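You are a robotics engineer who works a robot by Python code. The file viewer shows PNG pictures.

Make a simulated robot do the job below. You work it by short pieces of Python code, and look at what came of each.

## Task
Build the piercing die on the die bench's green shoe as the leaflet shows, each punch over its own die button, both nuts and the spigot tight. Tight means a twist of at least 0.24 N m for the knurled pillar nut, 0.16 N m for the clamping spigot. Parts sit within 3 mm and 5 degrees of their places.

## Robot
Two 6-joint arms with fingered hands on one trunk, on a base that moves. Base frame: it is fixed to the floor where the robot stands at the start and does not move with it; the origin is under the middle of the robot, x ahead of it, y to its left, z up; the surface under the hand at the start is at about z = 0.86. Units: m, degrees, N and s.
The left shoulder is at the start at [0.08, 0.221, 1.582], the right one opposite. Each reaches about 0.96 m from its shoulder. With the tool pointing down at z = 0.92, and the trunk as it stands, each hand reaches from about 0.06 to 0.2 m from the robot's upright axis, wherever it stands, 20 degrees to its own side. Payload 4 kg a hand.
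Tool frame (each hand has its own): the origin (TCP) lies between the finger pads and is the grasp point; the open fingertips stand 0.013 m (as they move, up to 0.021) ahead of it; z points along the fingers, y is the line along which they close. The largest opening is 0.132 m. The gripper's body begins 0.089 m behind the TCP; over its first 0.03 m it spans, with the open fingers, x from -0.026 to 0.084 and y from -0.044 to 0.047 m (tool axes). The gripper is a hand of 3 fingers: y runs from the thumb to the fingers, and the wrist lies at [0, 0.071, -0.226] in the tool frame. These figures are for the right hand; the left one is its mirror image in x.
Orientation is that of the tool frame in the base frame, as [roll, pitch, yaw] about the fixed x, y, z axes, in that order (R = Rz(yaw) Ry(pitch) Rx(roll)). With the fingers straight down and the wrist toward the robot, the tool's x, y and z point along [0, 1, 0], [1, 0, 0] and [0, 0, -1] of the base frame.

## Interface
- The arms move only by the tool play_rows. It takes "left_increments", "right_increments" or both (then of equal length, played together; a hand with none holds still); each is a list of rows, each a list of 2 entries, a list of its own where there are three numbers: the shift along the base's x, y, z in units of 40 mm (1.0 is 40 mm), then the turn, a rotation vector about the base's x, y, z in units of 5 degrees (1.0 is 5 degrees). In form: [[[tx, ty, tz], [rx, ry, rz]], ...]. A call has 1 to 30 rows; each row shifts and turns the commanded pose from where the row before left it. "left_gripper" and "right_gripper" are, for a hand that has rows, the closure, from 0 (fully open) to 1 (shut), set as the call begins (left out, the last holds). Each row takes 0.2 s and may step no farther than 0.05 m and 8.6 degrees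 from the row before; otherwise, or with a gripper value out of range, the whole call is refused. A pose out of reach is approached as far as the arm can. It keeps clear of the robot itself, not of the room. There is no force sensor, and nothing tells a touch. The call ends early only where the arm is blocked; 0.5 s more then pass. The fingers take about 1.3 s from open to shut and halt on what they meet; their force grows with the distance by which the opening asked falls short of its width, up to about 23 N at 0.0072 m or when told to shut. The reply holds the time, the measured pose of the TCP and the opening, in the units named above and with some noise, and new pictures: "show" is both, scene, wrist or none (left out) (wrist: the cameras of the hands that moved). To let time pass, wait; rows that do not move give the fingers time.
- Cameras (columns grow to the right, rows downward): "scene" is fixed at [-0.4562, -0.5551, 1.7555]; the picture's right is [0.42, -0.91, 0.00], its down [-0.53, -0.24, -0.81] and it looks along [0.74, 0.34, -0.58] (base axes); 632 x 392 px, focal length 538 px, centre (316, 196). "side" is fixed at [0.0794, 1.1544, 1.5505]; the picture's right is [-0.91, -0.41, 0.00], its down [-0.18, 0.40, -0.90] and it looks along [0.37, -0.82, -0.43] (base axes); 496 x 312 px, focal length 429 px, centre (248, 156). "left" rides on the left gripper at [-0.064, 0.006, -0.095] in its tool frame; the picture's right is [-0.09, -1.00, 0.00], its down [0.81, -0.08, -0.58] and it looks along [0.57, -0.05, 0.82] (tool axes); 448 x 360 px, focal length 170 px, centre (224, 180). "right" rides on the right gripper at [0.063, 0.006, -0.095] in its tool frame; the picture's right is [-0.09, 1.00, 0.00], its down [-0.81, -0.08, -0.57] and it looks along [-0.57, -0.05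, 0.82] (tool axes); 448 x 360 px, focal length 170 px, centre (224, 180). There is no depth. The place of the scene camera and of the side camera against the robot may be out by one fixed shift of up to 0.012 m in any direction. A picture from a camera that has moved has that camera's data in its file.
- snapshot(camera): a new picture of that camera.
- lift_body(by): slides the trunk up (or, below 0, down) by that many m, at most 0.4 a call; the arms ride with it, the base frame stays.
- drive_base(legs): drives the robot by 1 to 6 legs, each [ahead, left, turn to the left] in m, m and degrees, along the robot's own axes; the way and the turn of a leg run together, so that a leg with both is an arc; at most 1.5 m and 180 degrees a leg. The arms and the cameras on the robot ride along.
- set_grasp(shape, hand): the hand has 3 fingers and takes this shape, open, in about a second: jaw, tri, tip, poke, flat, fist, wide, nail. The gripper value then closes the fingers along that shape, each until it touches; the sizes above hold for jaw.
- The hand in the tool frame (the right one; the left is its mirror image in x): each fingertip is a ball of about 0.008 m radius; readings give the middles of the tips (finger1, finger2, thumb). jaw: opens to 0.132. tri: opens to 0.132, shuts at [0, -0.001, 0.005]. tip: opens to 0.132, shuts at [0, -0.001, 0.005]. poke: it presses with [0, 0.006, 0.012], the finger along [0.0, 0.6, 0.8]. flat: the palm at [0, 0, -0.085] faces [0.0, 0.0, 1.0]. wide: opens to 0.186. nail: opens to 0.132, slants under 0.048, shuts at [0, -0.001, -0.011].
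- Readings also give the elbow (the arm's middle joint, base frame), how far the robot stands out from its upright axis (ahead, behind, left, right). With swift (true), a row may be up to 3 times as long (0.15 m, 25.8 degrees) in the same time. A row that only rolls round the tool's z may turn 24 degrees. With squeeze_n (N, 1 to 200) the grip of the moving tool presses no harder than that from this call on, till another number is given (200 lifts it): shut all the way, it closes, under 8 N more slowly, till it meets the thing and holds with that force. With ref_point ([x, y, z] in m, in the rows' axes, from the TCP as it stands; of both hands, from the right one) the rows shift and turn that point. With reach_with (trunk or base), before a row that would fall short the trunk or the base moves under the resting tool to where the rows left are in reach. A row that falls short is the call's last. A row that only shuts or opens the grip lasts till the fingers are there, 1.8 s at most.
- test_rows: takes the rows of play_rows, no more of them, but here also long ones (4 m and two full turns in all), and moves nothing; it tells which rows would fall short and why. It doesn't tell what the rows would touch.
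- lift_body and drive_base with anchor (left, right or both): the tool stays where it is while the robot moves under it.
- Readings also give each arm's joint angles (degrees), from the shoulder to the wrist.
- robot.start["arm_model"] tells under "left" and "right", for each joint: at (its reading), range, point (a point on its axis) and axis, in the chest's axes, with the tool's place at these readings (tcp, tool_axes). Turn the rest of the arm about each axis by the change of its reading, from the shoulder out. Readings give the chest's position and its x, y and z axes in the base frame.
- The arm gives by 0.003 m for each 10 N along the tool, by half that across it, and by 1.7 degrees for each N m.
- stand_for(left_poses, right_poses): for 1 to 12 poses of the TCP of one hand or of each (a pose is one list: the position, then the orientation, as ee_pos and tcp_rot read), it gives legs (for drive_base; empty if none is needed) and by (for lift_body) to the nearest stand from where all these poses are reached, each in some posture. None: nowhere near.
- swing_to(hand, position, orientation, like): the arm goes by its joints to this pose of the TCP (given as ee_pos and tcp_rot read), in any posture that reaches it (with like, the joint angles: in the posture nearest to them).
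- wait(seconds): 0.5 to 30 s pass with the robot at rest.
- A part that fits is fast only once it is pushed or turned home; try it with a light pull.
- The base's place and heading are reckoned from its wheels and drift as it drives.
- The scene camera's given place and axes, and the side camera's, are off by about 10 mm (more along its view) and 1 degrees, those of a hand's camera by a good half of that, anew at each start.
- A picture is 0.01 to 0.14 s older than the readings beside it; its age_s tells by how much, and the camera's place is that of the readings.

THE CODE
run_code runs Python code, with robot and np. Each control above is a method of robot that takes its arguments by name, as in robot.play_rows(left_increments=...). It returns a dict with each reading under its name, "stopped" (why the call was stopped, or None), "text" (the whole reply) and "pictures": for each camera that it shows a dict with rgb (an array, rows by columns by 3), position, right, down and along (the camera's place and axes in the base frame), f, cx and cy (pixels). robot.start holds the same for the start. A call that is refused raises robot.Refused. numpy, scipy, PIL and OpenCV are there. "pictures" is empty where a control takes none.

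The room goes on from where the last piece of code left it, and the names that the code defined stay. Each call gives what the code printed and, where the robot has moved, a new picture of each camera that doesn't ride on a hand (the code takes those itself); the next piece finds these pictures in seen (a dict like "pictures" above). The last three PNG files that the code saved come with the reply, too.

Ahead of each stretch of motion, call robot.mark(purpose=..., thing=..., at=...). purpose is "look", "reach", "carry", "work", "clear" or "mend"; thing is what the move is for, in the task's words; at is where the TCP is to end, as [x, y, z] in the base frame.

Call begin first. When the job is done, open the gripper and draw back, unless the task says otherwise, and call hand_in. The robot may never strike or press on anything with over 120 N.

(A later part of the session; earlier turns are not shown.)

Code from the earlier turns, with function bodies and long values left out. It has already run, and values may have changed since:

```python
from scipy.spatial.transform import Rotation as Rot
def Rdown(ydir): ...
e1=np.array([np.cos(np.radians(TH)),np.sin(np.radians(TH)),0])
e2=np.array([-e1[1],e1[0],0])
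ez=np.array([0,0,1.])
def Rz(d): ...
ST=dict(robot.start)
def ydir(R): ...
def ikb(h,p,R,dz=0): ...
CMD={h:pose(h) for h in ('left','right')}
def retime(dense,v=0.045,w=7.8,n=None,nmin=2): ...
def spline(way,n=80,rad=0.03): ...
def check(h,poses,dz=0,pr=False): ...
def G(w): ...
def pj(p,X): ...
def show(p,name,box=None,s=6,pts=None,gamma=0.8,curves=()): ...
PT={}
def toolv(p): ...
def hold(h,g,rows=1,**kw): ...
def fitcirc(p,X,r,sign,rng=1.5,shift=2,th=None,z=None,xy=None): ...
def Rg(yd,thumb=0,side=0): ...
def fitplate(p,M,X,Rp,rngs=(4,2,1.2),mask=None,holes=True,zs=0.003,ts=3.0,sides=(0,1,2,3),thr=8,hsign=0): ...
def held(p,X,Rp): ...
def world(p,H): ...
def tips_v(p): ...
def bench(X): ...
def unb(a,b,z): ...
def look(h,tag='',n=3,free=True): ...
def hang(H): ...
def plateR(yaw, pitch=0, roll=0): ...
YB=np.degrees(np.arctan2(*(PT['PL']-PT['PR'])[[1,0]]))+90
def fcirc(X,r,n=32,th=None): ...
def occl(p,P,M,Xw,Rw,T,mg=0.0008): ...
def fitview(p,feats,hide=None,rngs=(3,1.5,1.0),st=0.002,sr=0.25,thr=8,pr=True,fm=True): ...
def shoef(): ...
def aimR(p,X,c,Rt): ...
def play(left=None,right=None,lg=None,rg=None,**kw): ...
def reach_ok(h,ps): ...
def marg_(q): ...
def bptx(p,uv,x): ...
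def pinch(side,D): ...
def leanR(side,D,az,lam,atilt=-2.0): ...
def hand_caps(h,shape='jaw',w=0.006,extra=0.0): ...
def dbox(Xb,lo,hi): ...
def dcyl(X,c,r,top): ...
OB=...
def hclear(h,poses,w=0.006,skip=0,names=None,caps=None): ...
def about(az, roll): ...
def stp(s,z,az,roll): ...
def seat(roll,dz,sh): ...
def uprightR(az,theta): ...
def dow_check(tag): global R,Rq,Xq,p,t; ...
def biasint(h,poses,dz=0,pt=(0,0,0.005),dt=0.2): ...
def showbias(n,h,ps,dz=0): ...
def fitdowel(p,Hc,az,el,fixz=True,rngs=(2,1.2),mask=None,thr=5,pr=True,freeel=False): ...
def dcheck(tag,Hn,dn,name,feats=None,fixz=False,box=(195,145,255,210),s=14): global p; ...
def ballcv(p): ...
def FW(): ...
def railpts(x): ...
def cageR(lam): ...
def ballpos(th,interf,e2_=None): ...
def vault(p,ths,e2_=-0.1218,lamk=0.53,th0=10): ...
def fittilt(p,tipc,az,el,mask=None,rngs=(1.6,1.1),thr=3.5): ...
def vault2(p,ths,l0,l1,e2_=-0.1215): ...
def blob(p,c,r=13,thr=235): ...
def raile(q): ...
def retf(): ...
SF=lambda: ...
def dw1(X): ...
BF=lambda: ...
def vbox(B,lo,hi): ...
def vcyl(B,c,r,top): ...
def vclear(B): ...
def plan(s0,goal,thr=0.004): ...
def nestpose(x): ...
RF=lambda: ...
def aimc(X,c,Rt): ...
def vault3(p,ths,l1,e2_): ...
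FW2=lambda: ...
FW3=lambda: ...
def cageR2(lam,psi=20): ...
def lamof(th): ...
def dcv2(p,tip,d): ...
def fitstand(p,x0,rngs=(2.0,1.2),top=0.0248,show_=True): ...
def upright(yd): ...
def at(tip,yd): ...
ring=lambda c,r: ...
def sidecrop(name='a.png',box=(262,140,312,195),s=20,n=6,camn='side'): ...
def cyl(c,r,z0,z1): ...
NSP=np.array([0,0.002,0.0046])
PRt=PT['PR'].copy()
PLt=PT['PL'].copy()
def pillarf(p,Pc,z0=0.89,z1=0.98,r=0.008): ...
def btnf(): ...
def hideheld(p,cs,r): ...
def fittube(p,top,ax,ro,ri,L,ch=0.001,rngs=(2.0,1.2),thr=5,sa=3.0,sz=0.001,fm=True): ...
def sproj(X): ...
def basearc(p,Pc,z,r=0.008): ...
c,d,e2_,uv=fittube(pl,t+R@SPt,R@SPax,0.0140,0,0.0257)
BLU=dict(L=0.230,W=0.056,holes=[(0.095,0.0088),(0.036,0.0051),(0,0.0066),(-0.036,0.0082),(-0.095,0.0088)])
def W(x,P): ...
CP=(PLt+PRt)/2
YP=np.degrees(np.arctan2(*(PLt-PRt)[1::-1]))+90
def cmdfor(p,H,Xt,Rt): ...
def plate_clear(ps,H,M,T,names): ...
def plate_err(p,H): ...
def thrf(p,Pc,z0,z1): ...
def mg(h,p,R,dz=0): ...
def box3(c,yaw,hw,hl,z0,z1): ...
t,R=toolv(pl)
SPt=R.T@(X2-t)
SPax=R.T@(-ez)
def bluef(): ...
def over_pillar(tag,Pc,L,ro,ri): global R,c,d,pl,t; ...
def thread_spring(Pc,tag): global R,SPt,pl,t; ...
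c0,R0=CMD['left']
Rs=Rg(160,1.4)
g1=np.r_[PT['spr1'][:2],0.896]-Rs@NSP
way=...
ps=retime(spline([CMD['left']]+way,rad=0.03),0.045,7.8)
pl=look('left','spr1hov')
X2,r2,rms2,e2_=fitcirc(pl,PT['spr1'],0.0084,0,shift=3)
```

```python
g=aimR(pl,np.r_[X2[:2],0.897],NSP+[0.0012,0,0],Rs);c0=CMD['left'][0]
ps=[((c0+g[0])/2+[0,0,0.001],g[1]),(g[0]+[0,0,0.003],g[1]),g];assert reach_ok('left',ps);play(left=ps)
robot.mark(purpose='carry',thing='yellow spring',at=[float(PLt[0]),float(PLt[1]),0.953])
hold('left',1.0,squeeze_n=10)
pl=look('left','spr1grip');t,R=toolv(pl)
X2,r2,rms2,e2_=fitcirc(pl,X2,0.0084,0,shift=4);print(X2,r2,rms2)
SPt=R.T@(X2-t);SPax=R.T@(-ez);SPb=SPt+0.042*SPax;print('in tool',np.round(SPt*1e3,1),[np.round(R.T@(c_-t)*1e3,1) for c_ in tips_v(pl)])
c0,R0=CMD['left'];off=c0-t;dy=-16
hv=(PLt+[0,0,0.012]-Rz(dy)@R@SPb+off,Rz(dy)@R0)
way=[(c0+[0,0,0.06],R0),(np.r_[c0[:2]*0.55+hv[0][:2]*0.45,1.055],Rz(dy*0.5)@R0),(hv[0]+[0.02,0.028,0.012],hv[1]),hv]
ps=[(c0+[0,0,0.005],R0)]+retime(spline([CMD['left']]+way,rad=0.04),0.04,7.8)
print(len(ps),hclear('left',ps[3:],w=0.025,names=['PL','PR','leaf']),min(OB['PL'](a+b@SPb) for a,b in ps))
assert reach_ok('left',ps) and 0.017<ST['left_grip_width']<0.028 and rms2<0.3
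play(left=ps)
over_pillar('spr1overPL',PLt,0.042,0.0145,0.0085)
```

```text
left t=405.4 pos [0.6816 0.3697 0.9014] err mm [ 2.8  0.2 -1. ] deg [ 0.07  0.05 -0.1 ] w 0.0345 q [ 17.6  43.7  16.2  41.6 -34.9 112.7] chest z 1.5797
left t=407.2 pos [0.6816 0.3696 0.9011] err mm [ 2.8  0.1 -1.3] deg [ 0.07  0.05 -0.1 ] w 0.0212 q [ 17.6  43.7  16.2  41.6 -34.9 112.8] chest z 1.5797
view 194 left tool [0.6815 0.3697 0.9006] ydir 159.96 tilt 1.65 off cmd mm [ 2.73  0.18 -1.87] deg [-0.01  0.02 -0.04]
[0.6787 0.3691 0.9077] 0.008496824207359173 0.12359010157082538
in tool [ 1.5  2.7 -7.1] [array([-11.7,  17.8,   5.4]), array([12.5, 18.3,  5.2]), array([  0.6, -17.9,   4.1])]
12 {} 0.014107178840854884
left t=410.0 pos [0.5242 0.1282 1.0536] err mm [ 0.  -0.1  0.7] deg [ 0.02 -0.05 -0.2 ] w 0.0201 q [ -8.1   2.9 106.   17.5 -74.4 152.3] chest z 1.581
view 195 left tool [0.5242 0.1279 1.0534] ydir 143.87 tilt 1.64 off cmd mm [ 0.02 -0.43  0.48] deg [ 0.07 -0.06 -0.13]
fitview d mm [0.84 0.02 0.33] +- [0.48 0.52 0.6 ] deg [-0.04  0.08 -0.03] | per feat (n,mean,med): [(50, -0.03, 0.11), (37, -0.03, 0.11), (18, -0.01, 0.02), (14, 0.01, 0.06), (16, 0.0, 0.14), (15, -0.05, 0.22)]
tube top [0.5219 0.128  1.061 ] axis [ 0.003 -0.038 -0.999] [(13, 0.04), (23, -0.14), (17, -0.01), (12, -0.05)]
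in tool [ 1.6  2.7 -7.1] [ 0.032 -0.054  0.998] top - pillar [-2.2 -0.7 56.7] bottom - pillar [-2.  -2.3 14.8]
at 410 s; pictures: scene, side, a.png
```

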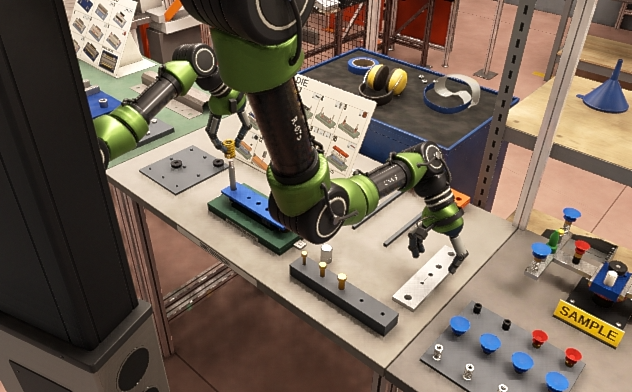

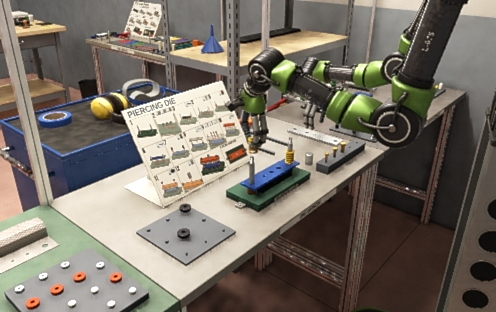

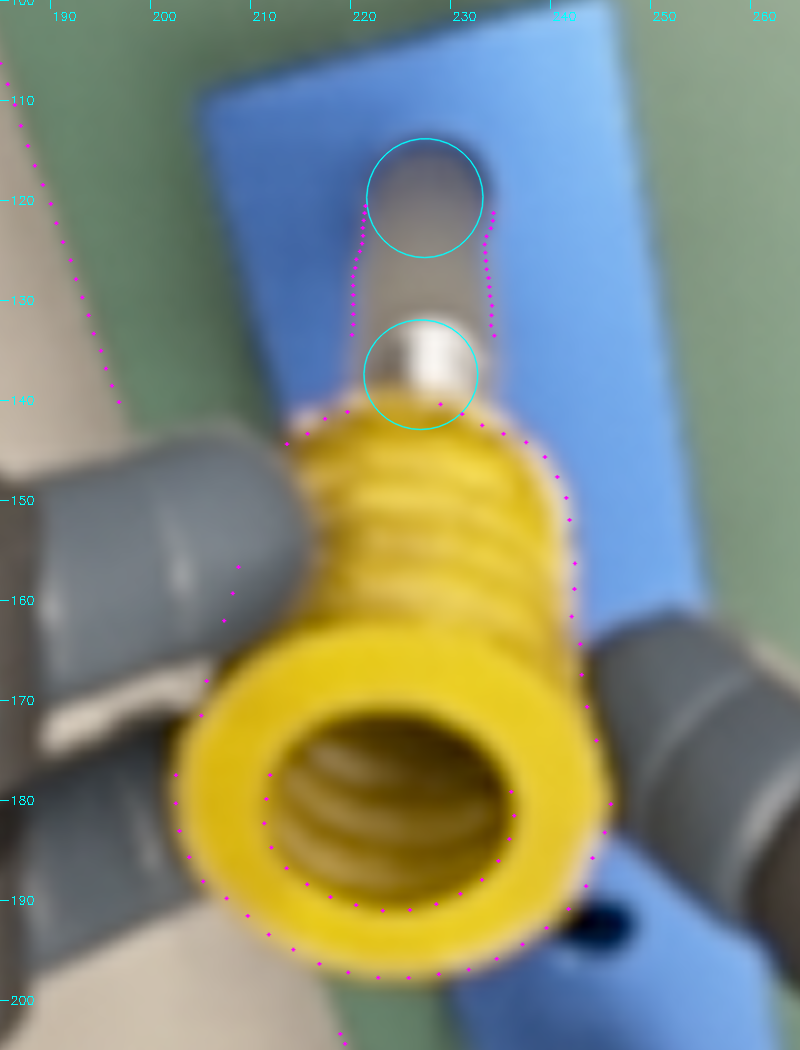

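```python
d=np.array([0.005,-0.008,-1.0])
thread_spring(PLt,'spr1on')
pr=look('right','white_hov')
for k,r in(('wh_L',.0085),('wh_s',.0042),('wh_m',.0057),('wh_l',.0073),('wh_R',.0085)):
    try:
        X,rr,rms,e=fitcirc(pr,np.r_[PT[k][:2],0.8712],r,0,shift=3);print(k,np.round(bench(X),4),round(rr,4),round(rms,2))
    except Exception as ex:print(k,ex)
show(pr,'c.png')
```

```text
left t=411.7 pos [0.5261 0.128  1.0081] err mm [-0.1 -1.2  0.2] deg [-0.06  0.01 -0.2 ] w 0.0201 q [ -8.    2.2  99.2  18.4 -67.4 149.8] chest z 1.581
view 196 left tool [0.5263 0.1282 1.0082] ydir 143.83 tilt 1.62 off cmd mm [ 0.06 -1.07  0.24] deg [-0.02 -0.   -0.17]
tube top [0.5235 0.1285 1.0161] axis [ 0.01   0.004 -1.   ] [(16, -0.01), (23, -0.05), (7, -0.24)]
slip -0.0007775538600723027 sag 0.00023707832459773925
left t=413.2 pos [0.5267 0.1288 0.9511] err mm [ 0.5 -0.4 -0.1] deg [-0.06  0.01 -0.2 ] w 0.0201 q [ -7.9   2.1  89.9  20.  -58.4 146.3] chest z 1.581
left t=414.4 pos [0.5265 0.1288 0.9508] err mm [ 0.3 -0.4 -0.4] deg [-0.06  0.01 -0.2 ] w 0.035 q [ -7.9   2.1  89.8  20.  -58.4 146.2] chest z 1.581
view 197 left tool [0.5268 0.1285 0.9511] ydir 143.86 tilt 1.60 off cmd mm [ 0.61 -0.72 -0.03] deg [-0.03 -0.02 -0.14]
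tube top [0.5237 0.1286 0.9572] axis [ 0.001 -0.009 -1.   ] [(19, 0.05), (17, -0.03), (12, 0.06)]
view 198 right tool [ 0.4857 -0.4224  0.9211] ydir 73.80 tilt 0.28 off cmd mm [-0.53 -2.33 -0.08] deg [-0.23 -0.15 -0.2 ]
wh_L [ 0.4911 -0.2633  0.8712] 0.0089 0.18
wh_s [ 0.5503 -0.2622  0.8712] 0.0045 0.13
wh_m [ 0.5863 -0.2615  0.8712] 0.0059 0.13
wh_l [ 0.6225 -0.261   0.8712] 0.0073 0.14
wh_R [ 0.6815 -0.2598  0.8712] 0.0084 0.15
at 414 s; pictures: scene, side, a.png, b.png, c.png
```

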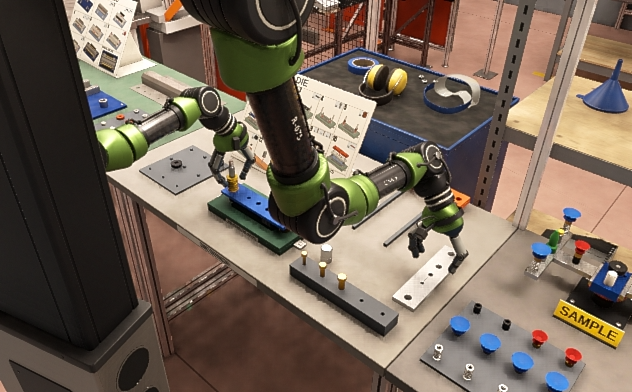

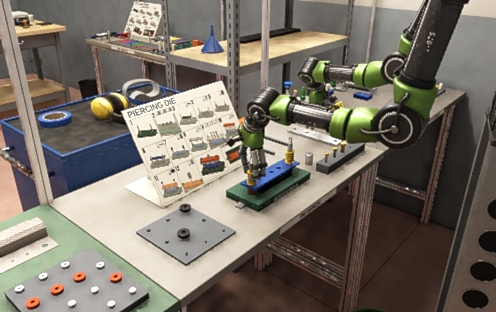

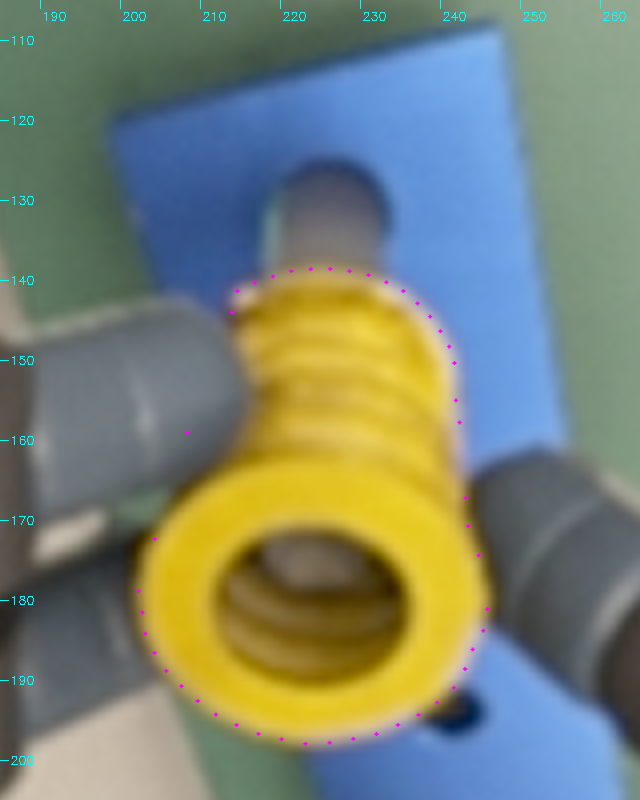

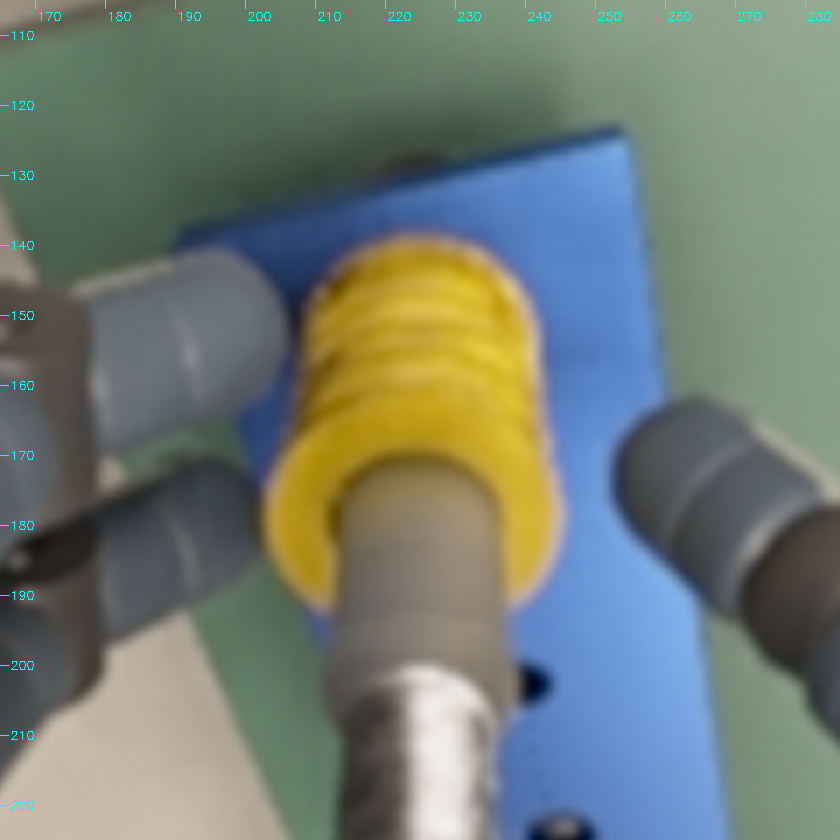

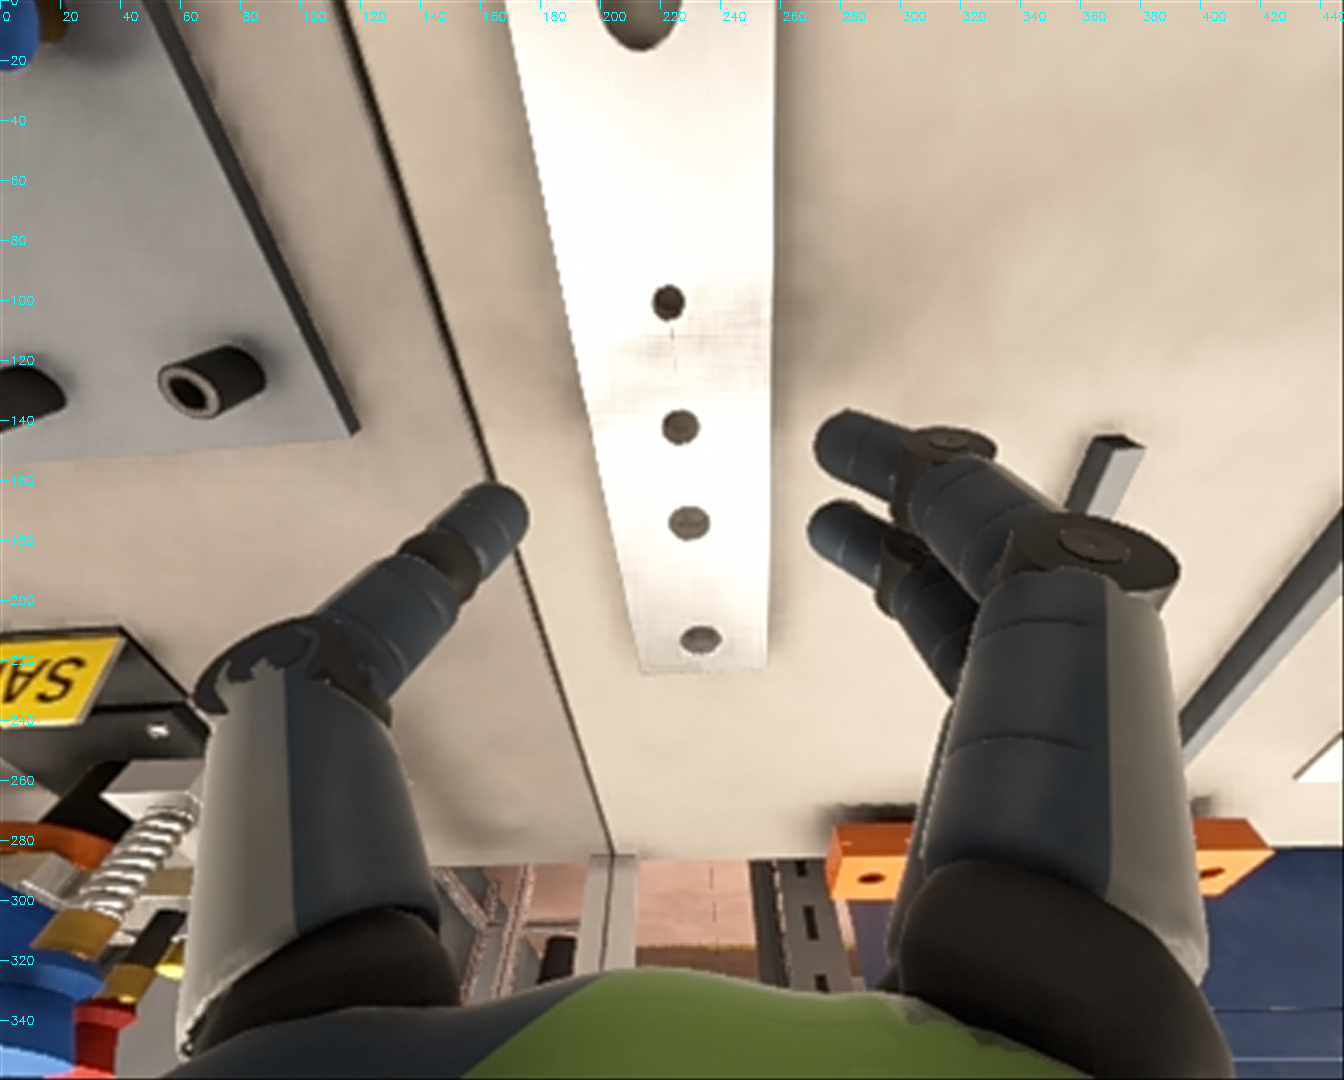

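```python
OB['spr1']=cyl(PLt,0.0147,0.9165,0.9588)
WHT=dict(L=0.230,W=0.056,holes=[(0.095,0.0086),(0.036,0.0044),(0,0.0059),(-0.036,0.0073),(-0.095,0.0086)])
Xw,Rw,e=fitplate(pr,WHT,np.r_[unb(0.5863,-0.2616,0)[:2],0.8712],plateR(254.25),ts=0.5,zs=0.002,rngs=(3,1.5,1))
show(pr,'a.png',(150,0,300,240),4,pts=e)
yw=np.degrees(np.arctan2(Rw[1,1],Rw[0,1]))+90
Rgr=Rg(yw-180,0.5)
gw=aimR(pr,np.r_[Xw[:2],Xw[2]+0.003],[0,-0.0002,0],Rgr)
c0,R0=CMD['left'];Rs=Rg(150,1.4)
hvL=np.r_[PT['nut2'][:2],0.955]
way=[(c0+[0.001,0.002,0.045],R0),(c0+[0.018,0.025,0.082],R0),(np.array([0.63,0.25,1.0]),Rs),(hvL,Rs)]
psL=retime(spline([CMD['left']]+way,rad=0.03),0.04,7.8)
psR=retime(spline([CMD['right'],(gw[0]+[0,0,0.03],gw[1]),(gw[0]+[0,0,0.002],gw[1])]),0.02,7.8,n=len(psL))
print(len(psL),reach_ok('left',psL),reach_ok('right',psR),hclear('left',psL,w=0.035,names=['PL','leaf','spr1','nut2']))
```

```text
plate [ 0.4859 -0.4197  0.871 ] yaw 254.33 tilt about e1,e2 (deg) [-0.53 -0.24] n 361 med 0.13
9 True True {'spr1': (np.float64(3.2), 0), 'PL': (np.float64(8.6), 0)}
at 414 s; pictures: scene, side, a.png
```

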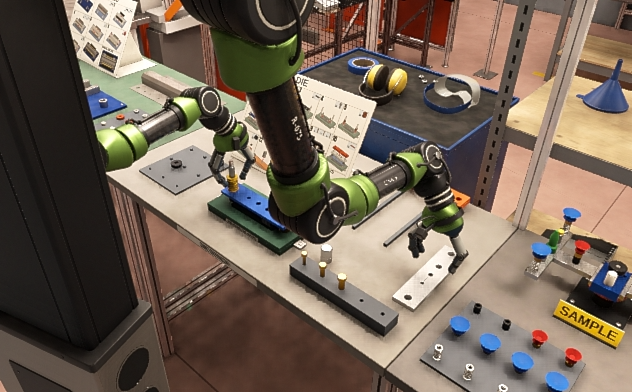

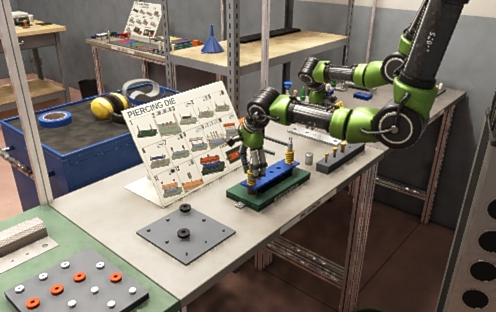

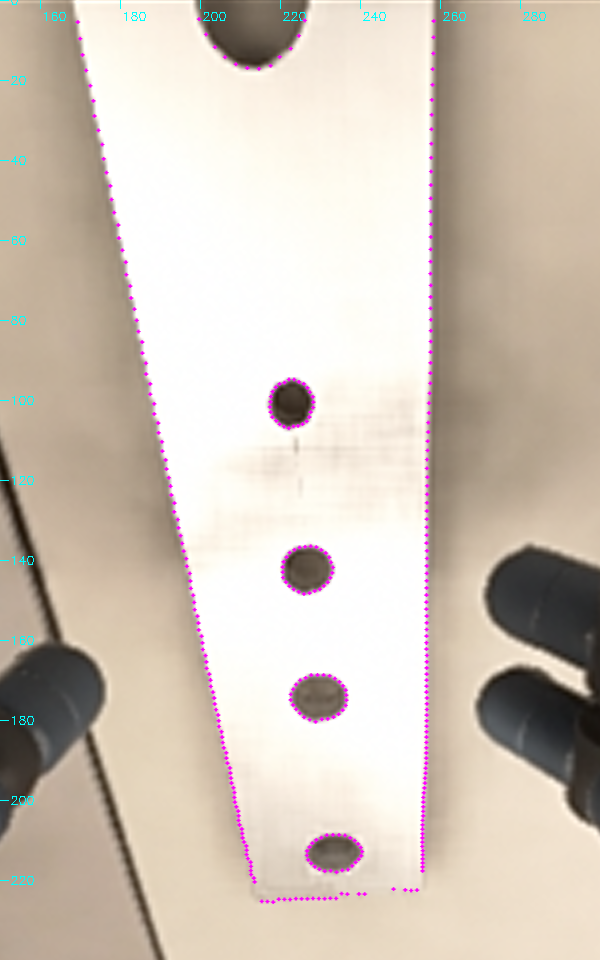

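```python
robot.mark(purpose='reach',thing='white punch plate',at=[float(x) for x in gw[0]])
play(left=psL,right=psR,rg=G(0.066))
pr=look('right','white_low')
Xw,Rw,e=fitplate(pr,WHT,Xw,Rw,ts=0.5,zs=0.002,rngs=(3,1.5,1));H=held(pr,Xw,Rw);print('H',np.round(H[0]*1e3,1),hang(H))
t,R=toolv(pr);print([np.round(c_[2]-Xw[2]+0.01,4) for c_ in tips_v(pr)])
OB['rail2']=box3(unb(0.76,-0.021,0),YB,0.156,0.005,0.86,0.8718)
key=[(0.5863,-0.2616,0),(0.578,-0.243,15),(0.568,-0.222,33),(0.558,-0.202,55),(0.551,-0.178,75),(0.549,-0.14,88),(0.549,-0.10,91.1),(0.551,-0.083,91.1),(0.565,-0.082,91.1)]
y0=yw-180
way=[(np.r_[unb(a,b,0)[:2],0.8745],Rg(y0-f,0.5)) for a,b,f in key]
psd=retime(spline(way,rad=0.01),0.025,7.5)
Hn=(np.array([0,0,0.0033]),H[1])
print(len(psd),check('right',psd),hclear('right',psd,w=0.052,names=['spigot','rail','rail2','Ps','Pm','Pl','block','PR','leaf','shoe']),plate_clear(psd,Hn,WHT,0.009,['spigot','rail','rail2','block','shoe','clamp','leaf']))
print(min(bench(a+b@[s*0.115,u*0.028,0])[1] for a,b in psd for s in(1,-1) for u in(1,-1)))
print(reach_ok('right',psd))
```

```text
left t=417.5 pos [0.6668 0.2722 0.9547] err mm [-0.5 -1.5 -0.3] deg [-0.  -0.  -0.1] w 0.0354 q [  9.   26.1  57.6  28.6 -55.4 130.3] chest z 1.5815
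right t=417.5 pos [ 0.4856 -0.42    0.8753] err mm [-0.9 -2.9 -0.8] deg [-0.49  0.02 -0.23] w 0.0651 q [ 17.3  12.5  63.6 -40.8 -78.3 -82.2] chest z 1.5815
view 199 right tool [ 0.4855 -0.4199  0.8753] ydir 74.23 tilt 0.19 off cmd mm [-0.95 -2.71 -0.73] deg [-0.52 -0.01 -0.3 ]
plate [ 0.4858 -0.4206  0.8703] yaw 254.19 tilt about e1,e2 (deg) [ 0.03 -0.31] n 347 med 0.14
H [-0.5 -0.6  5. ] [0.37 0.15]
[np.float64(0.0096), np.float64(0.0103), np.float64(0.0107)]
17 3.8083787793011084 {'rail': (np.float64(8.0), 21), 'spigot': (np.float64(20.8), 47)} {'spigot': 18.5, 'rail': 10.5, 'rail2': 10.9, 'block': 31.5, 'shoe': 13.2, 'clamp': 41.4, 'leaf': 51.2}
-0.3116130636186321
True
at 417 s; pictures: scene, side
```

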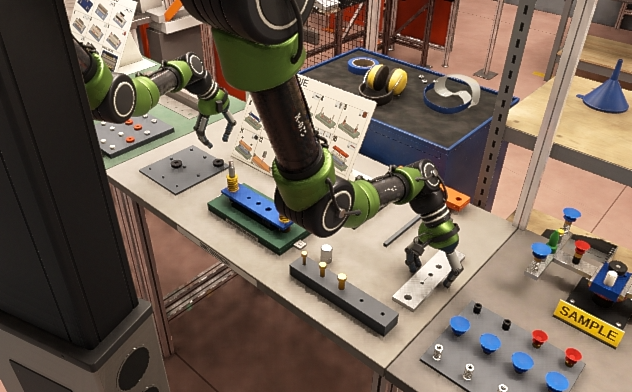

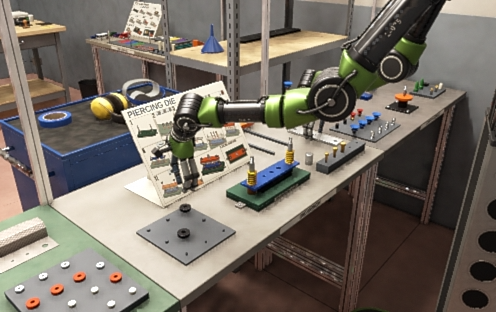

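```python
q=cmdfor(pr,(np.array([0,-0.0002,0.0020]),np.eye(3)),Xw,Rg(yw-180,0.6));print(q[0]-CMD['right'][0])
play(right=[q,q])
robot.mark(purpose='carry',thing='white punch plate',at=[float(x) for x in psd[-1][0]])
hold('right',1.0,squeeze_n=12)
pr=look('right','white_pinch',free=False)
Xw,Rw,e=fitplate(pr,WHT,Xw,Rw,ts=0.5,zs=0.002,rngs=(3,1.5,1));H=held(pr,Xw,Rw);print('H',np.round(H[0]*1e3,1),hang(H))
print(ST['right_fingertips'])
show(pr,'a.png',(130,100,320,240),6,pts=e)
```

```text
[ 0.0003 -0.0005 -0.003 ]
right t=418.1 pos [ 0.4862 -0.4198  0.8743] err mm [-0.6 -2.1  1.3] deg [-0.55 -0.11 -0.32] w 0.0647 q [ 17.5  12.8  62.9 -40.4 -77.8 -82.2] chest z 1.5791
right t=419.4 pos [ 0.4866 -0.4207  0.8735] err mm [-0.2 -3.   0.5] deg [-0.55 -0.11 -0.32] w 0.0523 q [ 17.6  12.9  62.8 -40.4 -77.8 -82.1] chest z 1.5794
view 200 right tool [ 0.4868 -0.4201  0.8742] ydir 74.25 tilt 0.59 off cmd mm [ 0.01 -2.44  1.16] deg [-0.54 -0.04 -0.37]
plate [ 0.486  -0.4212  0.8713] yaw 254.15 tilt about e1,e2 (deg) [-0.03 -0.34] n 318 med 0.15
H [ 0.5 -1.3  2.8] [0.3  0.62]
[[0.0115, 0.0332, 0.0045], [-0.0124, 0.033, 0.0046], [-0.0009, -0.0363, 0.0028]]
at 419 s; pictures: scene, side, a.png
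```

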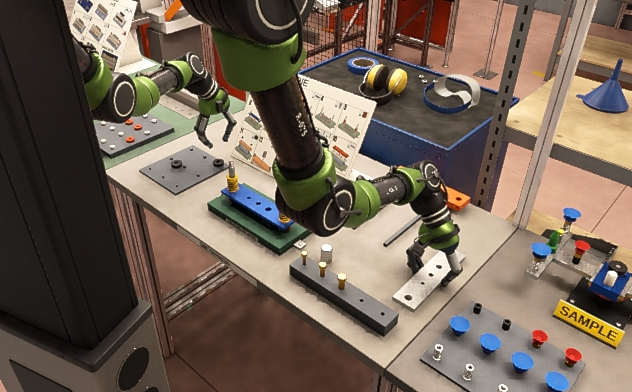

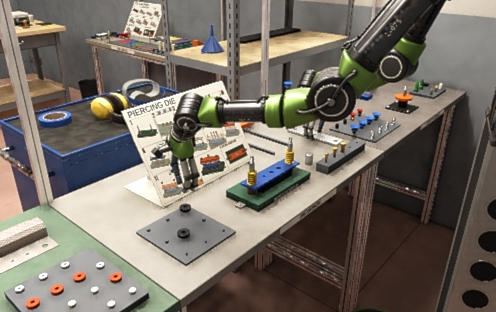

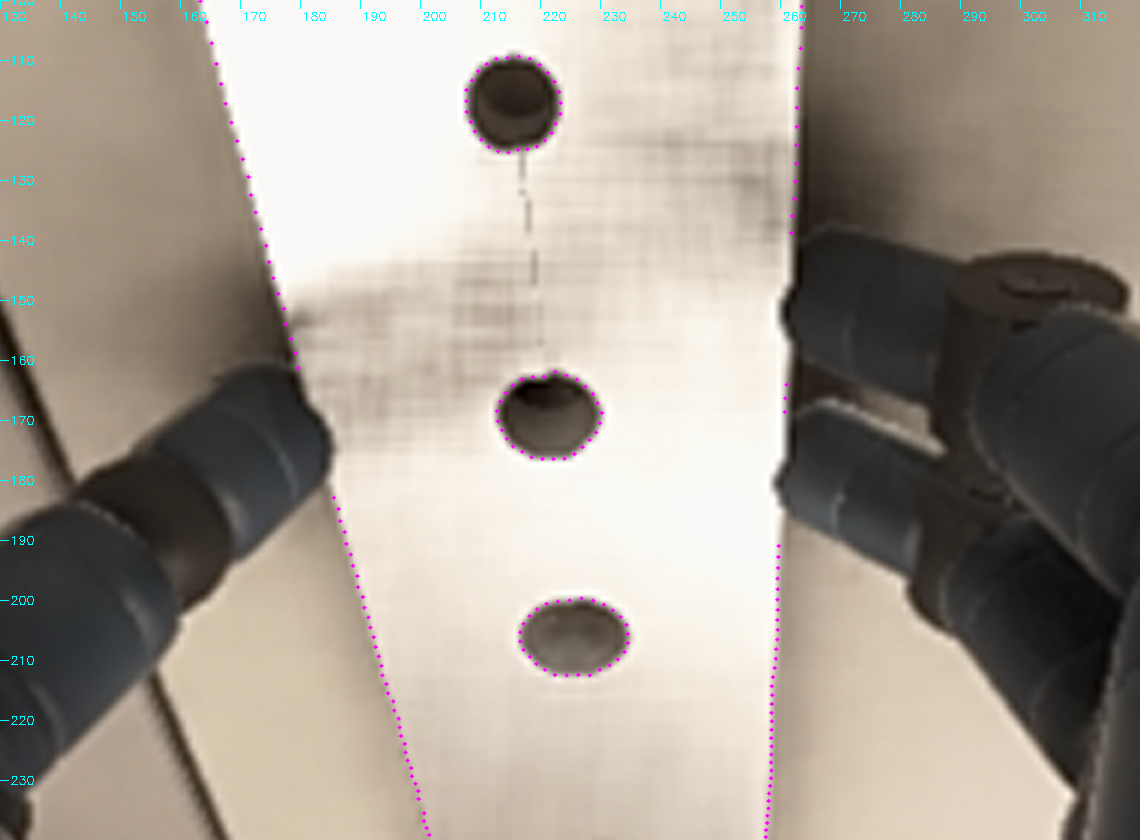

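```python
c0,R0=CMD['right'];y0=ydir(R0)
key=[(0.578,-0.243,15),(0.568,-0.222,33),(0.558,-0.202,55),(0.551,-0.178,75),(0.549,-0.14,88),(0.549,-0.10,91.2),(0.551,-0.083,91.2),(0.564,-0.082,91.2)]
way=[(np.r_[unb(a,b,0)[:2]+[0.0005,0.0015],c0[2]],Rg(y0-f,1.1-0.5*min(1,f/90))) for a,b,f in key]
psd=retime(spline([CMD['right']]+way,rad=0.01),0.025,7.5)
assert reach_ok('right',psd)
play(right=psd)
pr=look('right','white_dragged',free=False)
Xw,Rw,e=fitplate(pr,WHT,*world(pr,H),ts=1,zs=0.002,rngs=(4,2,1));H=held(pr,Xw,Rw);print('H',np.round(H[0]*1e3,1),hang(H),np.round(bench(Xw),4))
print(ST['right_fingertips'])
show(pr,'a.png',pts=e,curves=[pj(pr,np.array([unb(0.6036,b-0.0048,0.8718),unb(0.6036,b+0.0048,0.8718),unb(0.75,b+0.0048,0.8718),unb(0.75,b-0.0048,0.8718),unb(0.6036,b-0.0048,0.8718)])) for b in(-0.1206,-0.021)])
```

```text
right t=423.6 pos [ 0.5152 -0.2405  0.8738] err mm [-1.6 -0.6  0.8] deg [-0.05  0.54 -0.12] w 0.0518 q [   4.5   25.3   44.     8.  -108.3   12.1] chest z 1.5794
view 201 right tool [ 0.5159 -0.2404  0.8739] ydir -16.74 tilt 0.24 off cmd mm [-0.92 -0.55  0.89] deg [-0.07  0.55 -0.16]
plate [ 0.5141 -0.2398  0.8708] yaw 164.07 tilt about e1,e2 (deg) [-0.39 -0.3 ] n 317 med 0.13
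H [ 0.1 -1.9  3.1] [ 0.18 -0.2 ] [ 0.5615 -0.0811  0.8708]
[[0.0123, 0.0318, 0.0051], [-0.0124, 0.033, 0.0046], [-0.0001, -0.0357, 0.0042]]
at 424 s; pictures: scene, side, a.png
```

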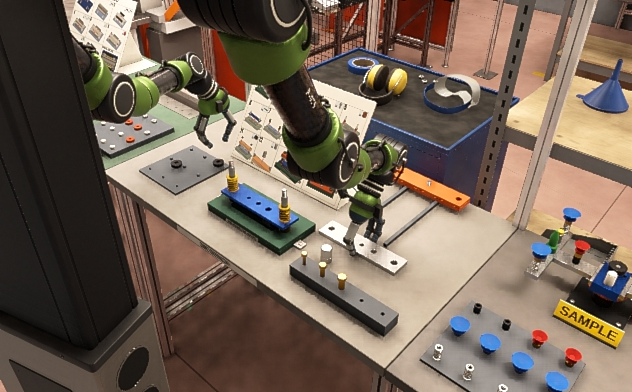

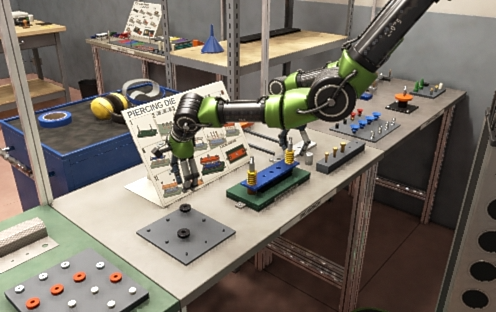

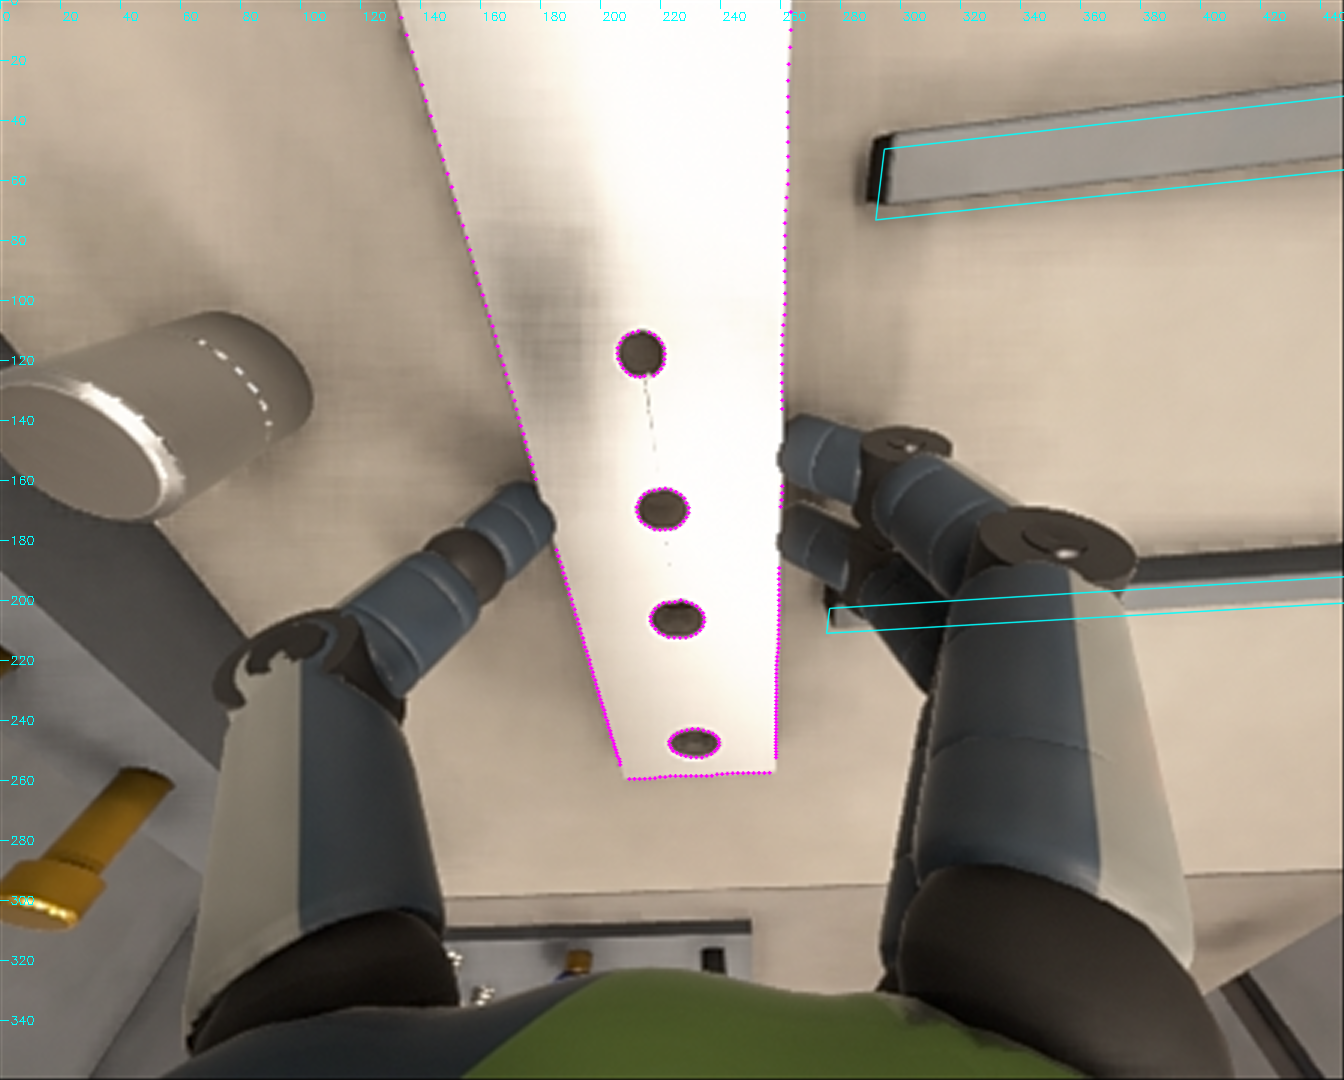

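```python
c0,R0=CMD['right'];THc=np.array([0,-0.0357,0.0042]);pv=c0+R0@THc
def tiltpose(da,h,th):
    Rr=Rot.from_rotvec(-e2*np.radians(th)).as_matrix()@R0
    return pv+e1*da+ez*h-Rr@THc,Rr
plan=[(0.001,0,6.5),(0.004,0,12.5),(0.010,0,14.5),(0.021,0,14.5),(0.032,0.002,13),(0.043,0.007,8.5),(0.051,0.011,3),(0.055,0.0113,0.3)]
ps=[tiltpose(*a) for a in plan]
t,R=toolv(pr)
for a,q in zip(plan,ps):
    tt=q[0]+(t-c0);RR=q[1]@R0.T@R;X=tt+RR@H[0];Rp=RR@H[1]
    ne=bench(X+Rp@[-0.028,0,-0.01]);fe=bench(X+Rp@[0.028,0,-0.01]);hc=ne[2]+(fe[2]-ne[2])*(0.605-ne[0])/(fe[0]-ne[0])
    print(a,'near',np.round([ne[0],ne[2]-0.8608],4),'far',np.round([fe[0],fe[2]-0.8608],4),'at rail end',round(hc-0.8608,4),np.round(ikb('right',*q)))
print(reach_ok('right',ps),hclear('right',ps,w=0.052,names=['spigot','rail','rail2','leaf']))
```

```text
(0.001, 0, 6.5) near [0.5355 0.0006] far [0.5911 0.0072] at rail end 0.0088 [   4.   19.   55.    7. -106.   13.]
(0.004, 0, 12.5) near [0.5393 0.0013] far [0.5939 0.0137] at rail end 0.0162 [   3.   15.   63.    6. -104.   14.]
(0.01, 0, 14.5) near [0.5455 0.0016] far [0.5997 0.0159] at rail end 0.0173 [   3.   14.   64.    6. -102.   14.]
(0.021, 0, 14.5) near [0.5565 0.0016] far [0.6107 0.0159] at rail end 0.0144 [   3.   16.   61.    6. -102.   13.]
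(0.032, 0.002, 13) near [0.5673 0.0034] far [0.6218 0.0163] at rail end 0.0123 [   4.   19.   57.    6. -102.   13.]
(0.043, 0.007, 8.5) near [0.5778 0.0078] far [0.6331 0.0164] at rail end 0.012 [   5.   26.   46.    6. -103.   12.]
(0.051, 0.011, 3) near [0.585  0.0112] far [0.6409 0.0144] at rail end 0.0123 [   5.   36.   28.    7. -100.   10.]
Traceback (most recent call last):
  File "code288", line 12, in <module>
    print(a,'near',np.round([ne[0],ne[2]-0.8608],4),'far',np.round([fe[0],fe[2]-0.8608],4),'at rail end',round(hc-0.8608,4),np.round(ikb('right',*q)))
                                                                                                                            ~~~~~~~~^^^^^^^^^^^^^^^^^
TypeError: loop of ufunc does not support argument 0 of type NoneType which has no callable rint method
at 424 s; pictures: none, as the robot has not moved
```

```python
plan=[(0.001,0,6.5),(0.004,0,12.5),(0.010,0,14.5),(0.021,0,14.5),(0.033,0.002,13),(0.044,0.007,8.5),(0.052,0.0105,3.2)]
ps=[tiltpose(*a) for a in plan]
print(hclear('right',ps,w=0.052,names=['spigot','rail','rail2','leaf']));assert reach_ok('right',ps)
robot.mark(purpose='carry',thing='white punch plate',at=[float(x) for x in ps[-1][0]])
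play(right=ps)
pr=look('right','white_onrails',n=2,free=False)
Xw,Rw,e=fitplate(pr,WHT,*world(pr,H),ts=4,zs=0.004,rngs=(5,3,1.5,1));H2=held(pr,Xw,Rw);print('H',np.round(H2[0]*1e3,1),hang(H2),np.round(bench(Xw),4))
print(ST['right_fingertips'])
show(pr,'a.png',pts=e)
```

```text
{'rail': (np.float64(16.3), 18), 'spigot': (np.float64(18.2), 47)}
right t=425.6 pos [ 0.565  -0.2554  0.8841] err mm [-1.3 -0.6 -1.4] deg [-0.01  0.95 -0.62] w 0.052 q [   5.5   35.2   29.3    7.  -101.    10.9] chest z 1.5798
view 202 right tool [ 0.5646 -0.2549  0.8836] ydir -17.25 tilt 2.90 off cmd mm [-1.72 -0.14 -1.87] deg [-0.01  0.96 -0.68]
plate [ 0.5608 -0.2549  0.8821] yaw 160.49 tilt about e1,e2 (deg) [ 0.1  -4.43] n 308 med 0.13
H [-1.1 -3.7  1.3] [-0.5  -1.53] [ 0.6105 -0.0822  0.8821]
[[0.0123, 0.0308, 0.0049], [-0.0122, 0.0306, 0.0052], [0.0, -0.037, 0.004]]
at 426 s; pictures: scene, side, a.png
```

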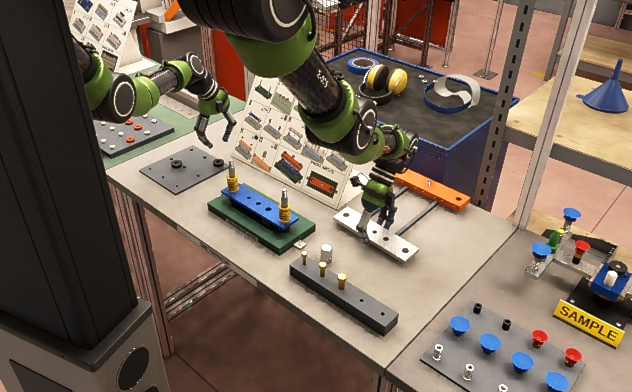

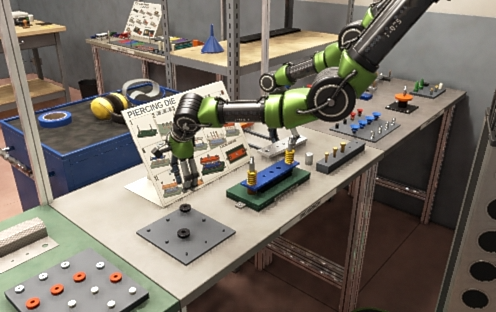

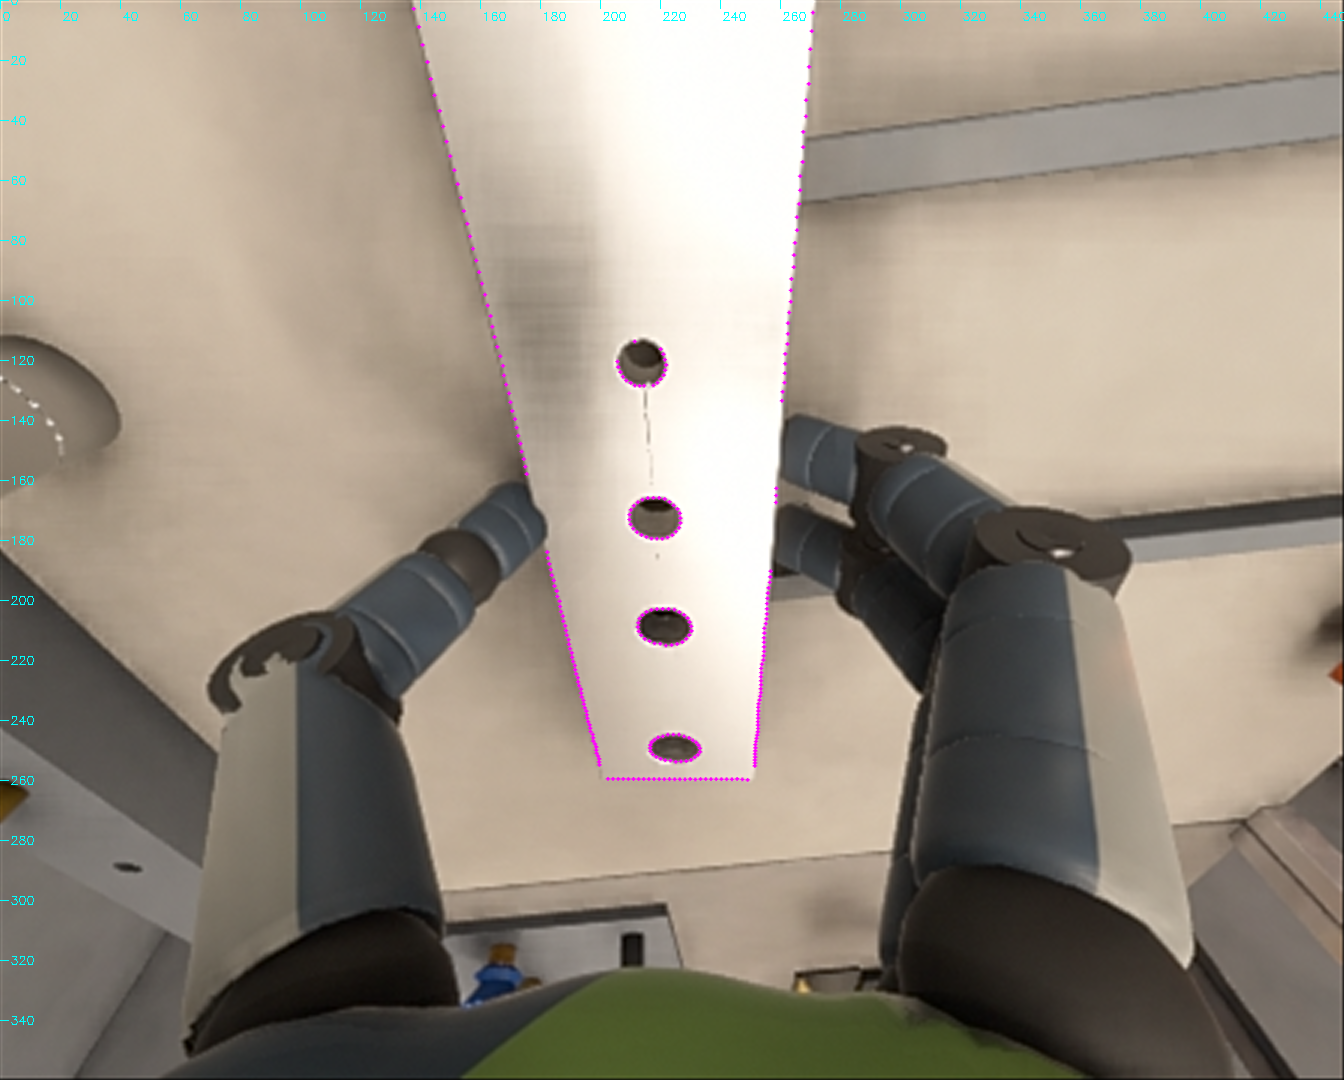

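```python
robot.mark(purpose='reach',thing='white punch plate',at=[float(Xw[0]),float(Xw[1]),0.881])
hold('right',G(0.068),squeeze_n=200)
pr=look('right','white_released',n=2)
Xw,Rw,e=fitplate(pr,WHT,Xw,Rw,ts=4,zs=0.004,rngs=(5,3,1.5,1));print(np.round(bench(Xw),4))
show(pr,'a.png',(120,60,330,280),4,pts=e)
yw=np.degrees(np.arctan2(Rw[1,1],Rw[0,1]))+90
c0,R0=CMD['right'];hz=0.912
ps=[(c0+[0,0,0.012],R0),(np.r_[Xw[:2],hz],Rdown(-17))]
yds=np.linspace(-17,yw,9)[1:]
ps+=[(np.r_[Xw[:2],hz],Rdown(y)) for y in yds]
ps+=[(np.r_[Xw[:2],0.90],Rg(yw,0.8)),(np.r_[Xw[:2],0.893],Rg(yw,0.8))]
print(reach_ok('right',ps),check('right',ps),hclear('right',ps,w=0.068,names=['leaf','spigot','PR']))
```

```text
right t=427.6 pos [ 0.5649 -0.2572  0.8852] err mm [-1.4 -2.4 -0.3] deg [-0.04  0.53 -0.32] w 0.0671 q [   5.5   34.6   30.8    6.7 -101.4   10.6] chest z 1.5803
view 203 right tool [ 0.5656 -0.257   0.8856] ydir -16.94 tilt 3.32 off cmd mm [-0.72 -2.26  0.08] deg [-0.11  0.55 -0.38]
plate [ 0.5616 -0.2565  0.8833] yaw 159.02 tilt about e1,e2 (deg) [-0.5  -0.39] n 346 med 0.13
[ 0.6118 -0.0834  0.8833]
True 6.884545481963244 {}
at 428 s; pictures: scene, side, a.png
```

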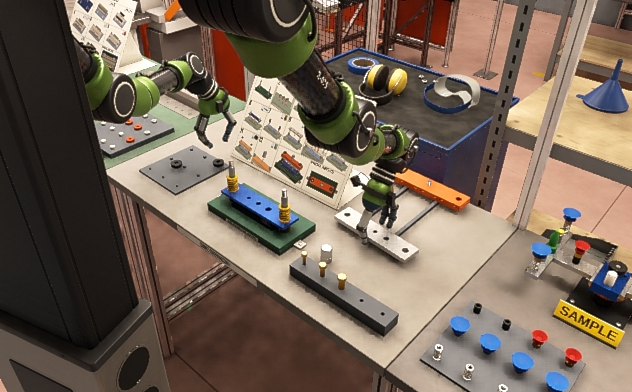

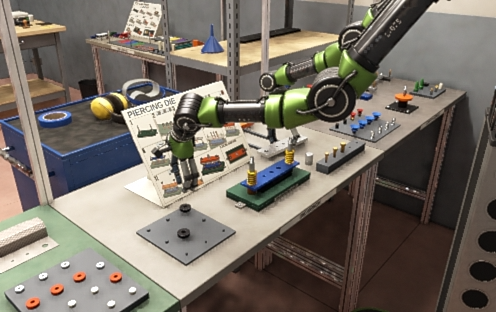

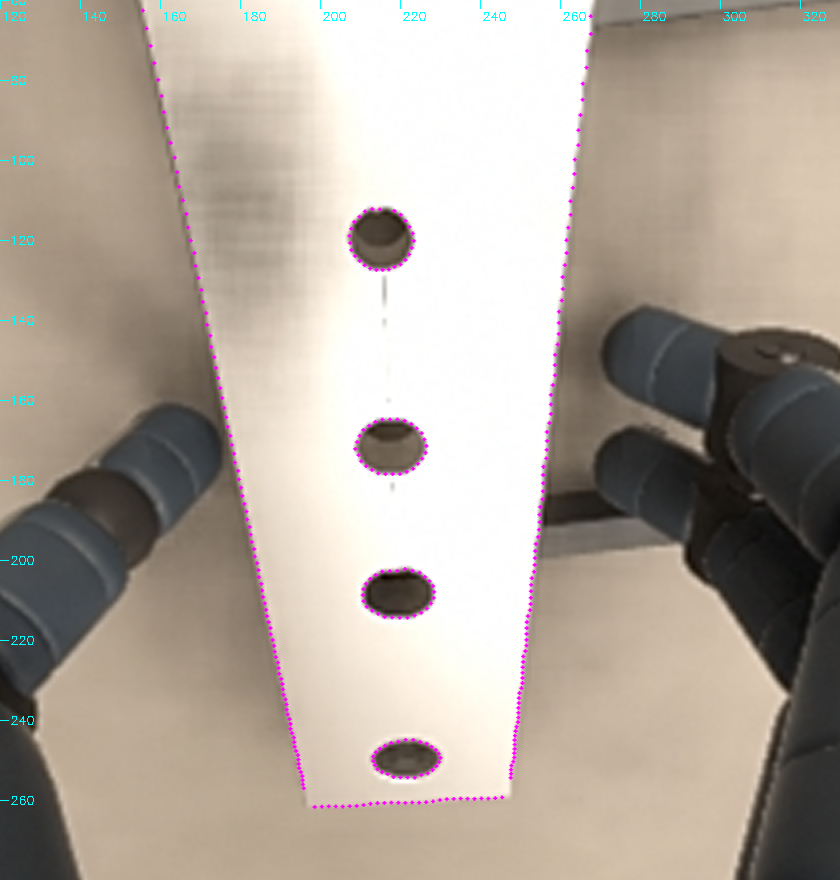

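```python
ps[0]=(c0+[0,0,0.012]-0.002*e1,R0)
assert reach_ok('right',ps);play(right=ps)
pr=look('right','white_regrip')
Xw,Rw,e=fitplate(pr,WHT,np.r_[Xw[:2],0.882],plateR(yw),ts=0.7,zs=0.003,rngs=(5,3,1.5,1));H=held(pr,Xw,Rw);print('H',np.round(H[0]*1e3,1),hang(H),np.round(bench(Xw),4))
show(pr,'a.png',(120,0,330,280),4,pts=e)
```

```text
right t=431.3 pos [ 0.5603 -0.2588  0.8925] err mm [-1.3 -2.3 -0.5] deg [ 0.06 -0.13 -0.42] w 0.0671 q [   1.9    6.8   74.1  -17.4  -44.3 -152.1] chest z 1.5799
view 204 right tool [ 0.5611 -0.2588  0.8926] ydir 158.56 tilt 0.68 off cmd mm [-0.56 -2.3  -0.43] deg [ 0.06 -0.16 -0.46]
plate [ 0.5632 -0.2566  0.8821] yaw 158.88 tilt about e1,e2 (deg) [ 0.47 -0.49] n 343 med 0.13
H [-2.8 -1.3 10.4] [-0.39 -1.12] [ 0.6133 -0.083   0.8821]
at 431 s; pictures: scene, side, a.png
```

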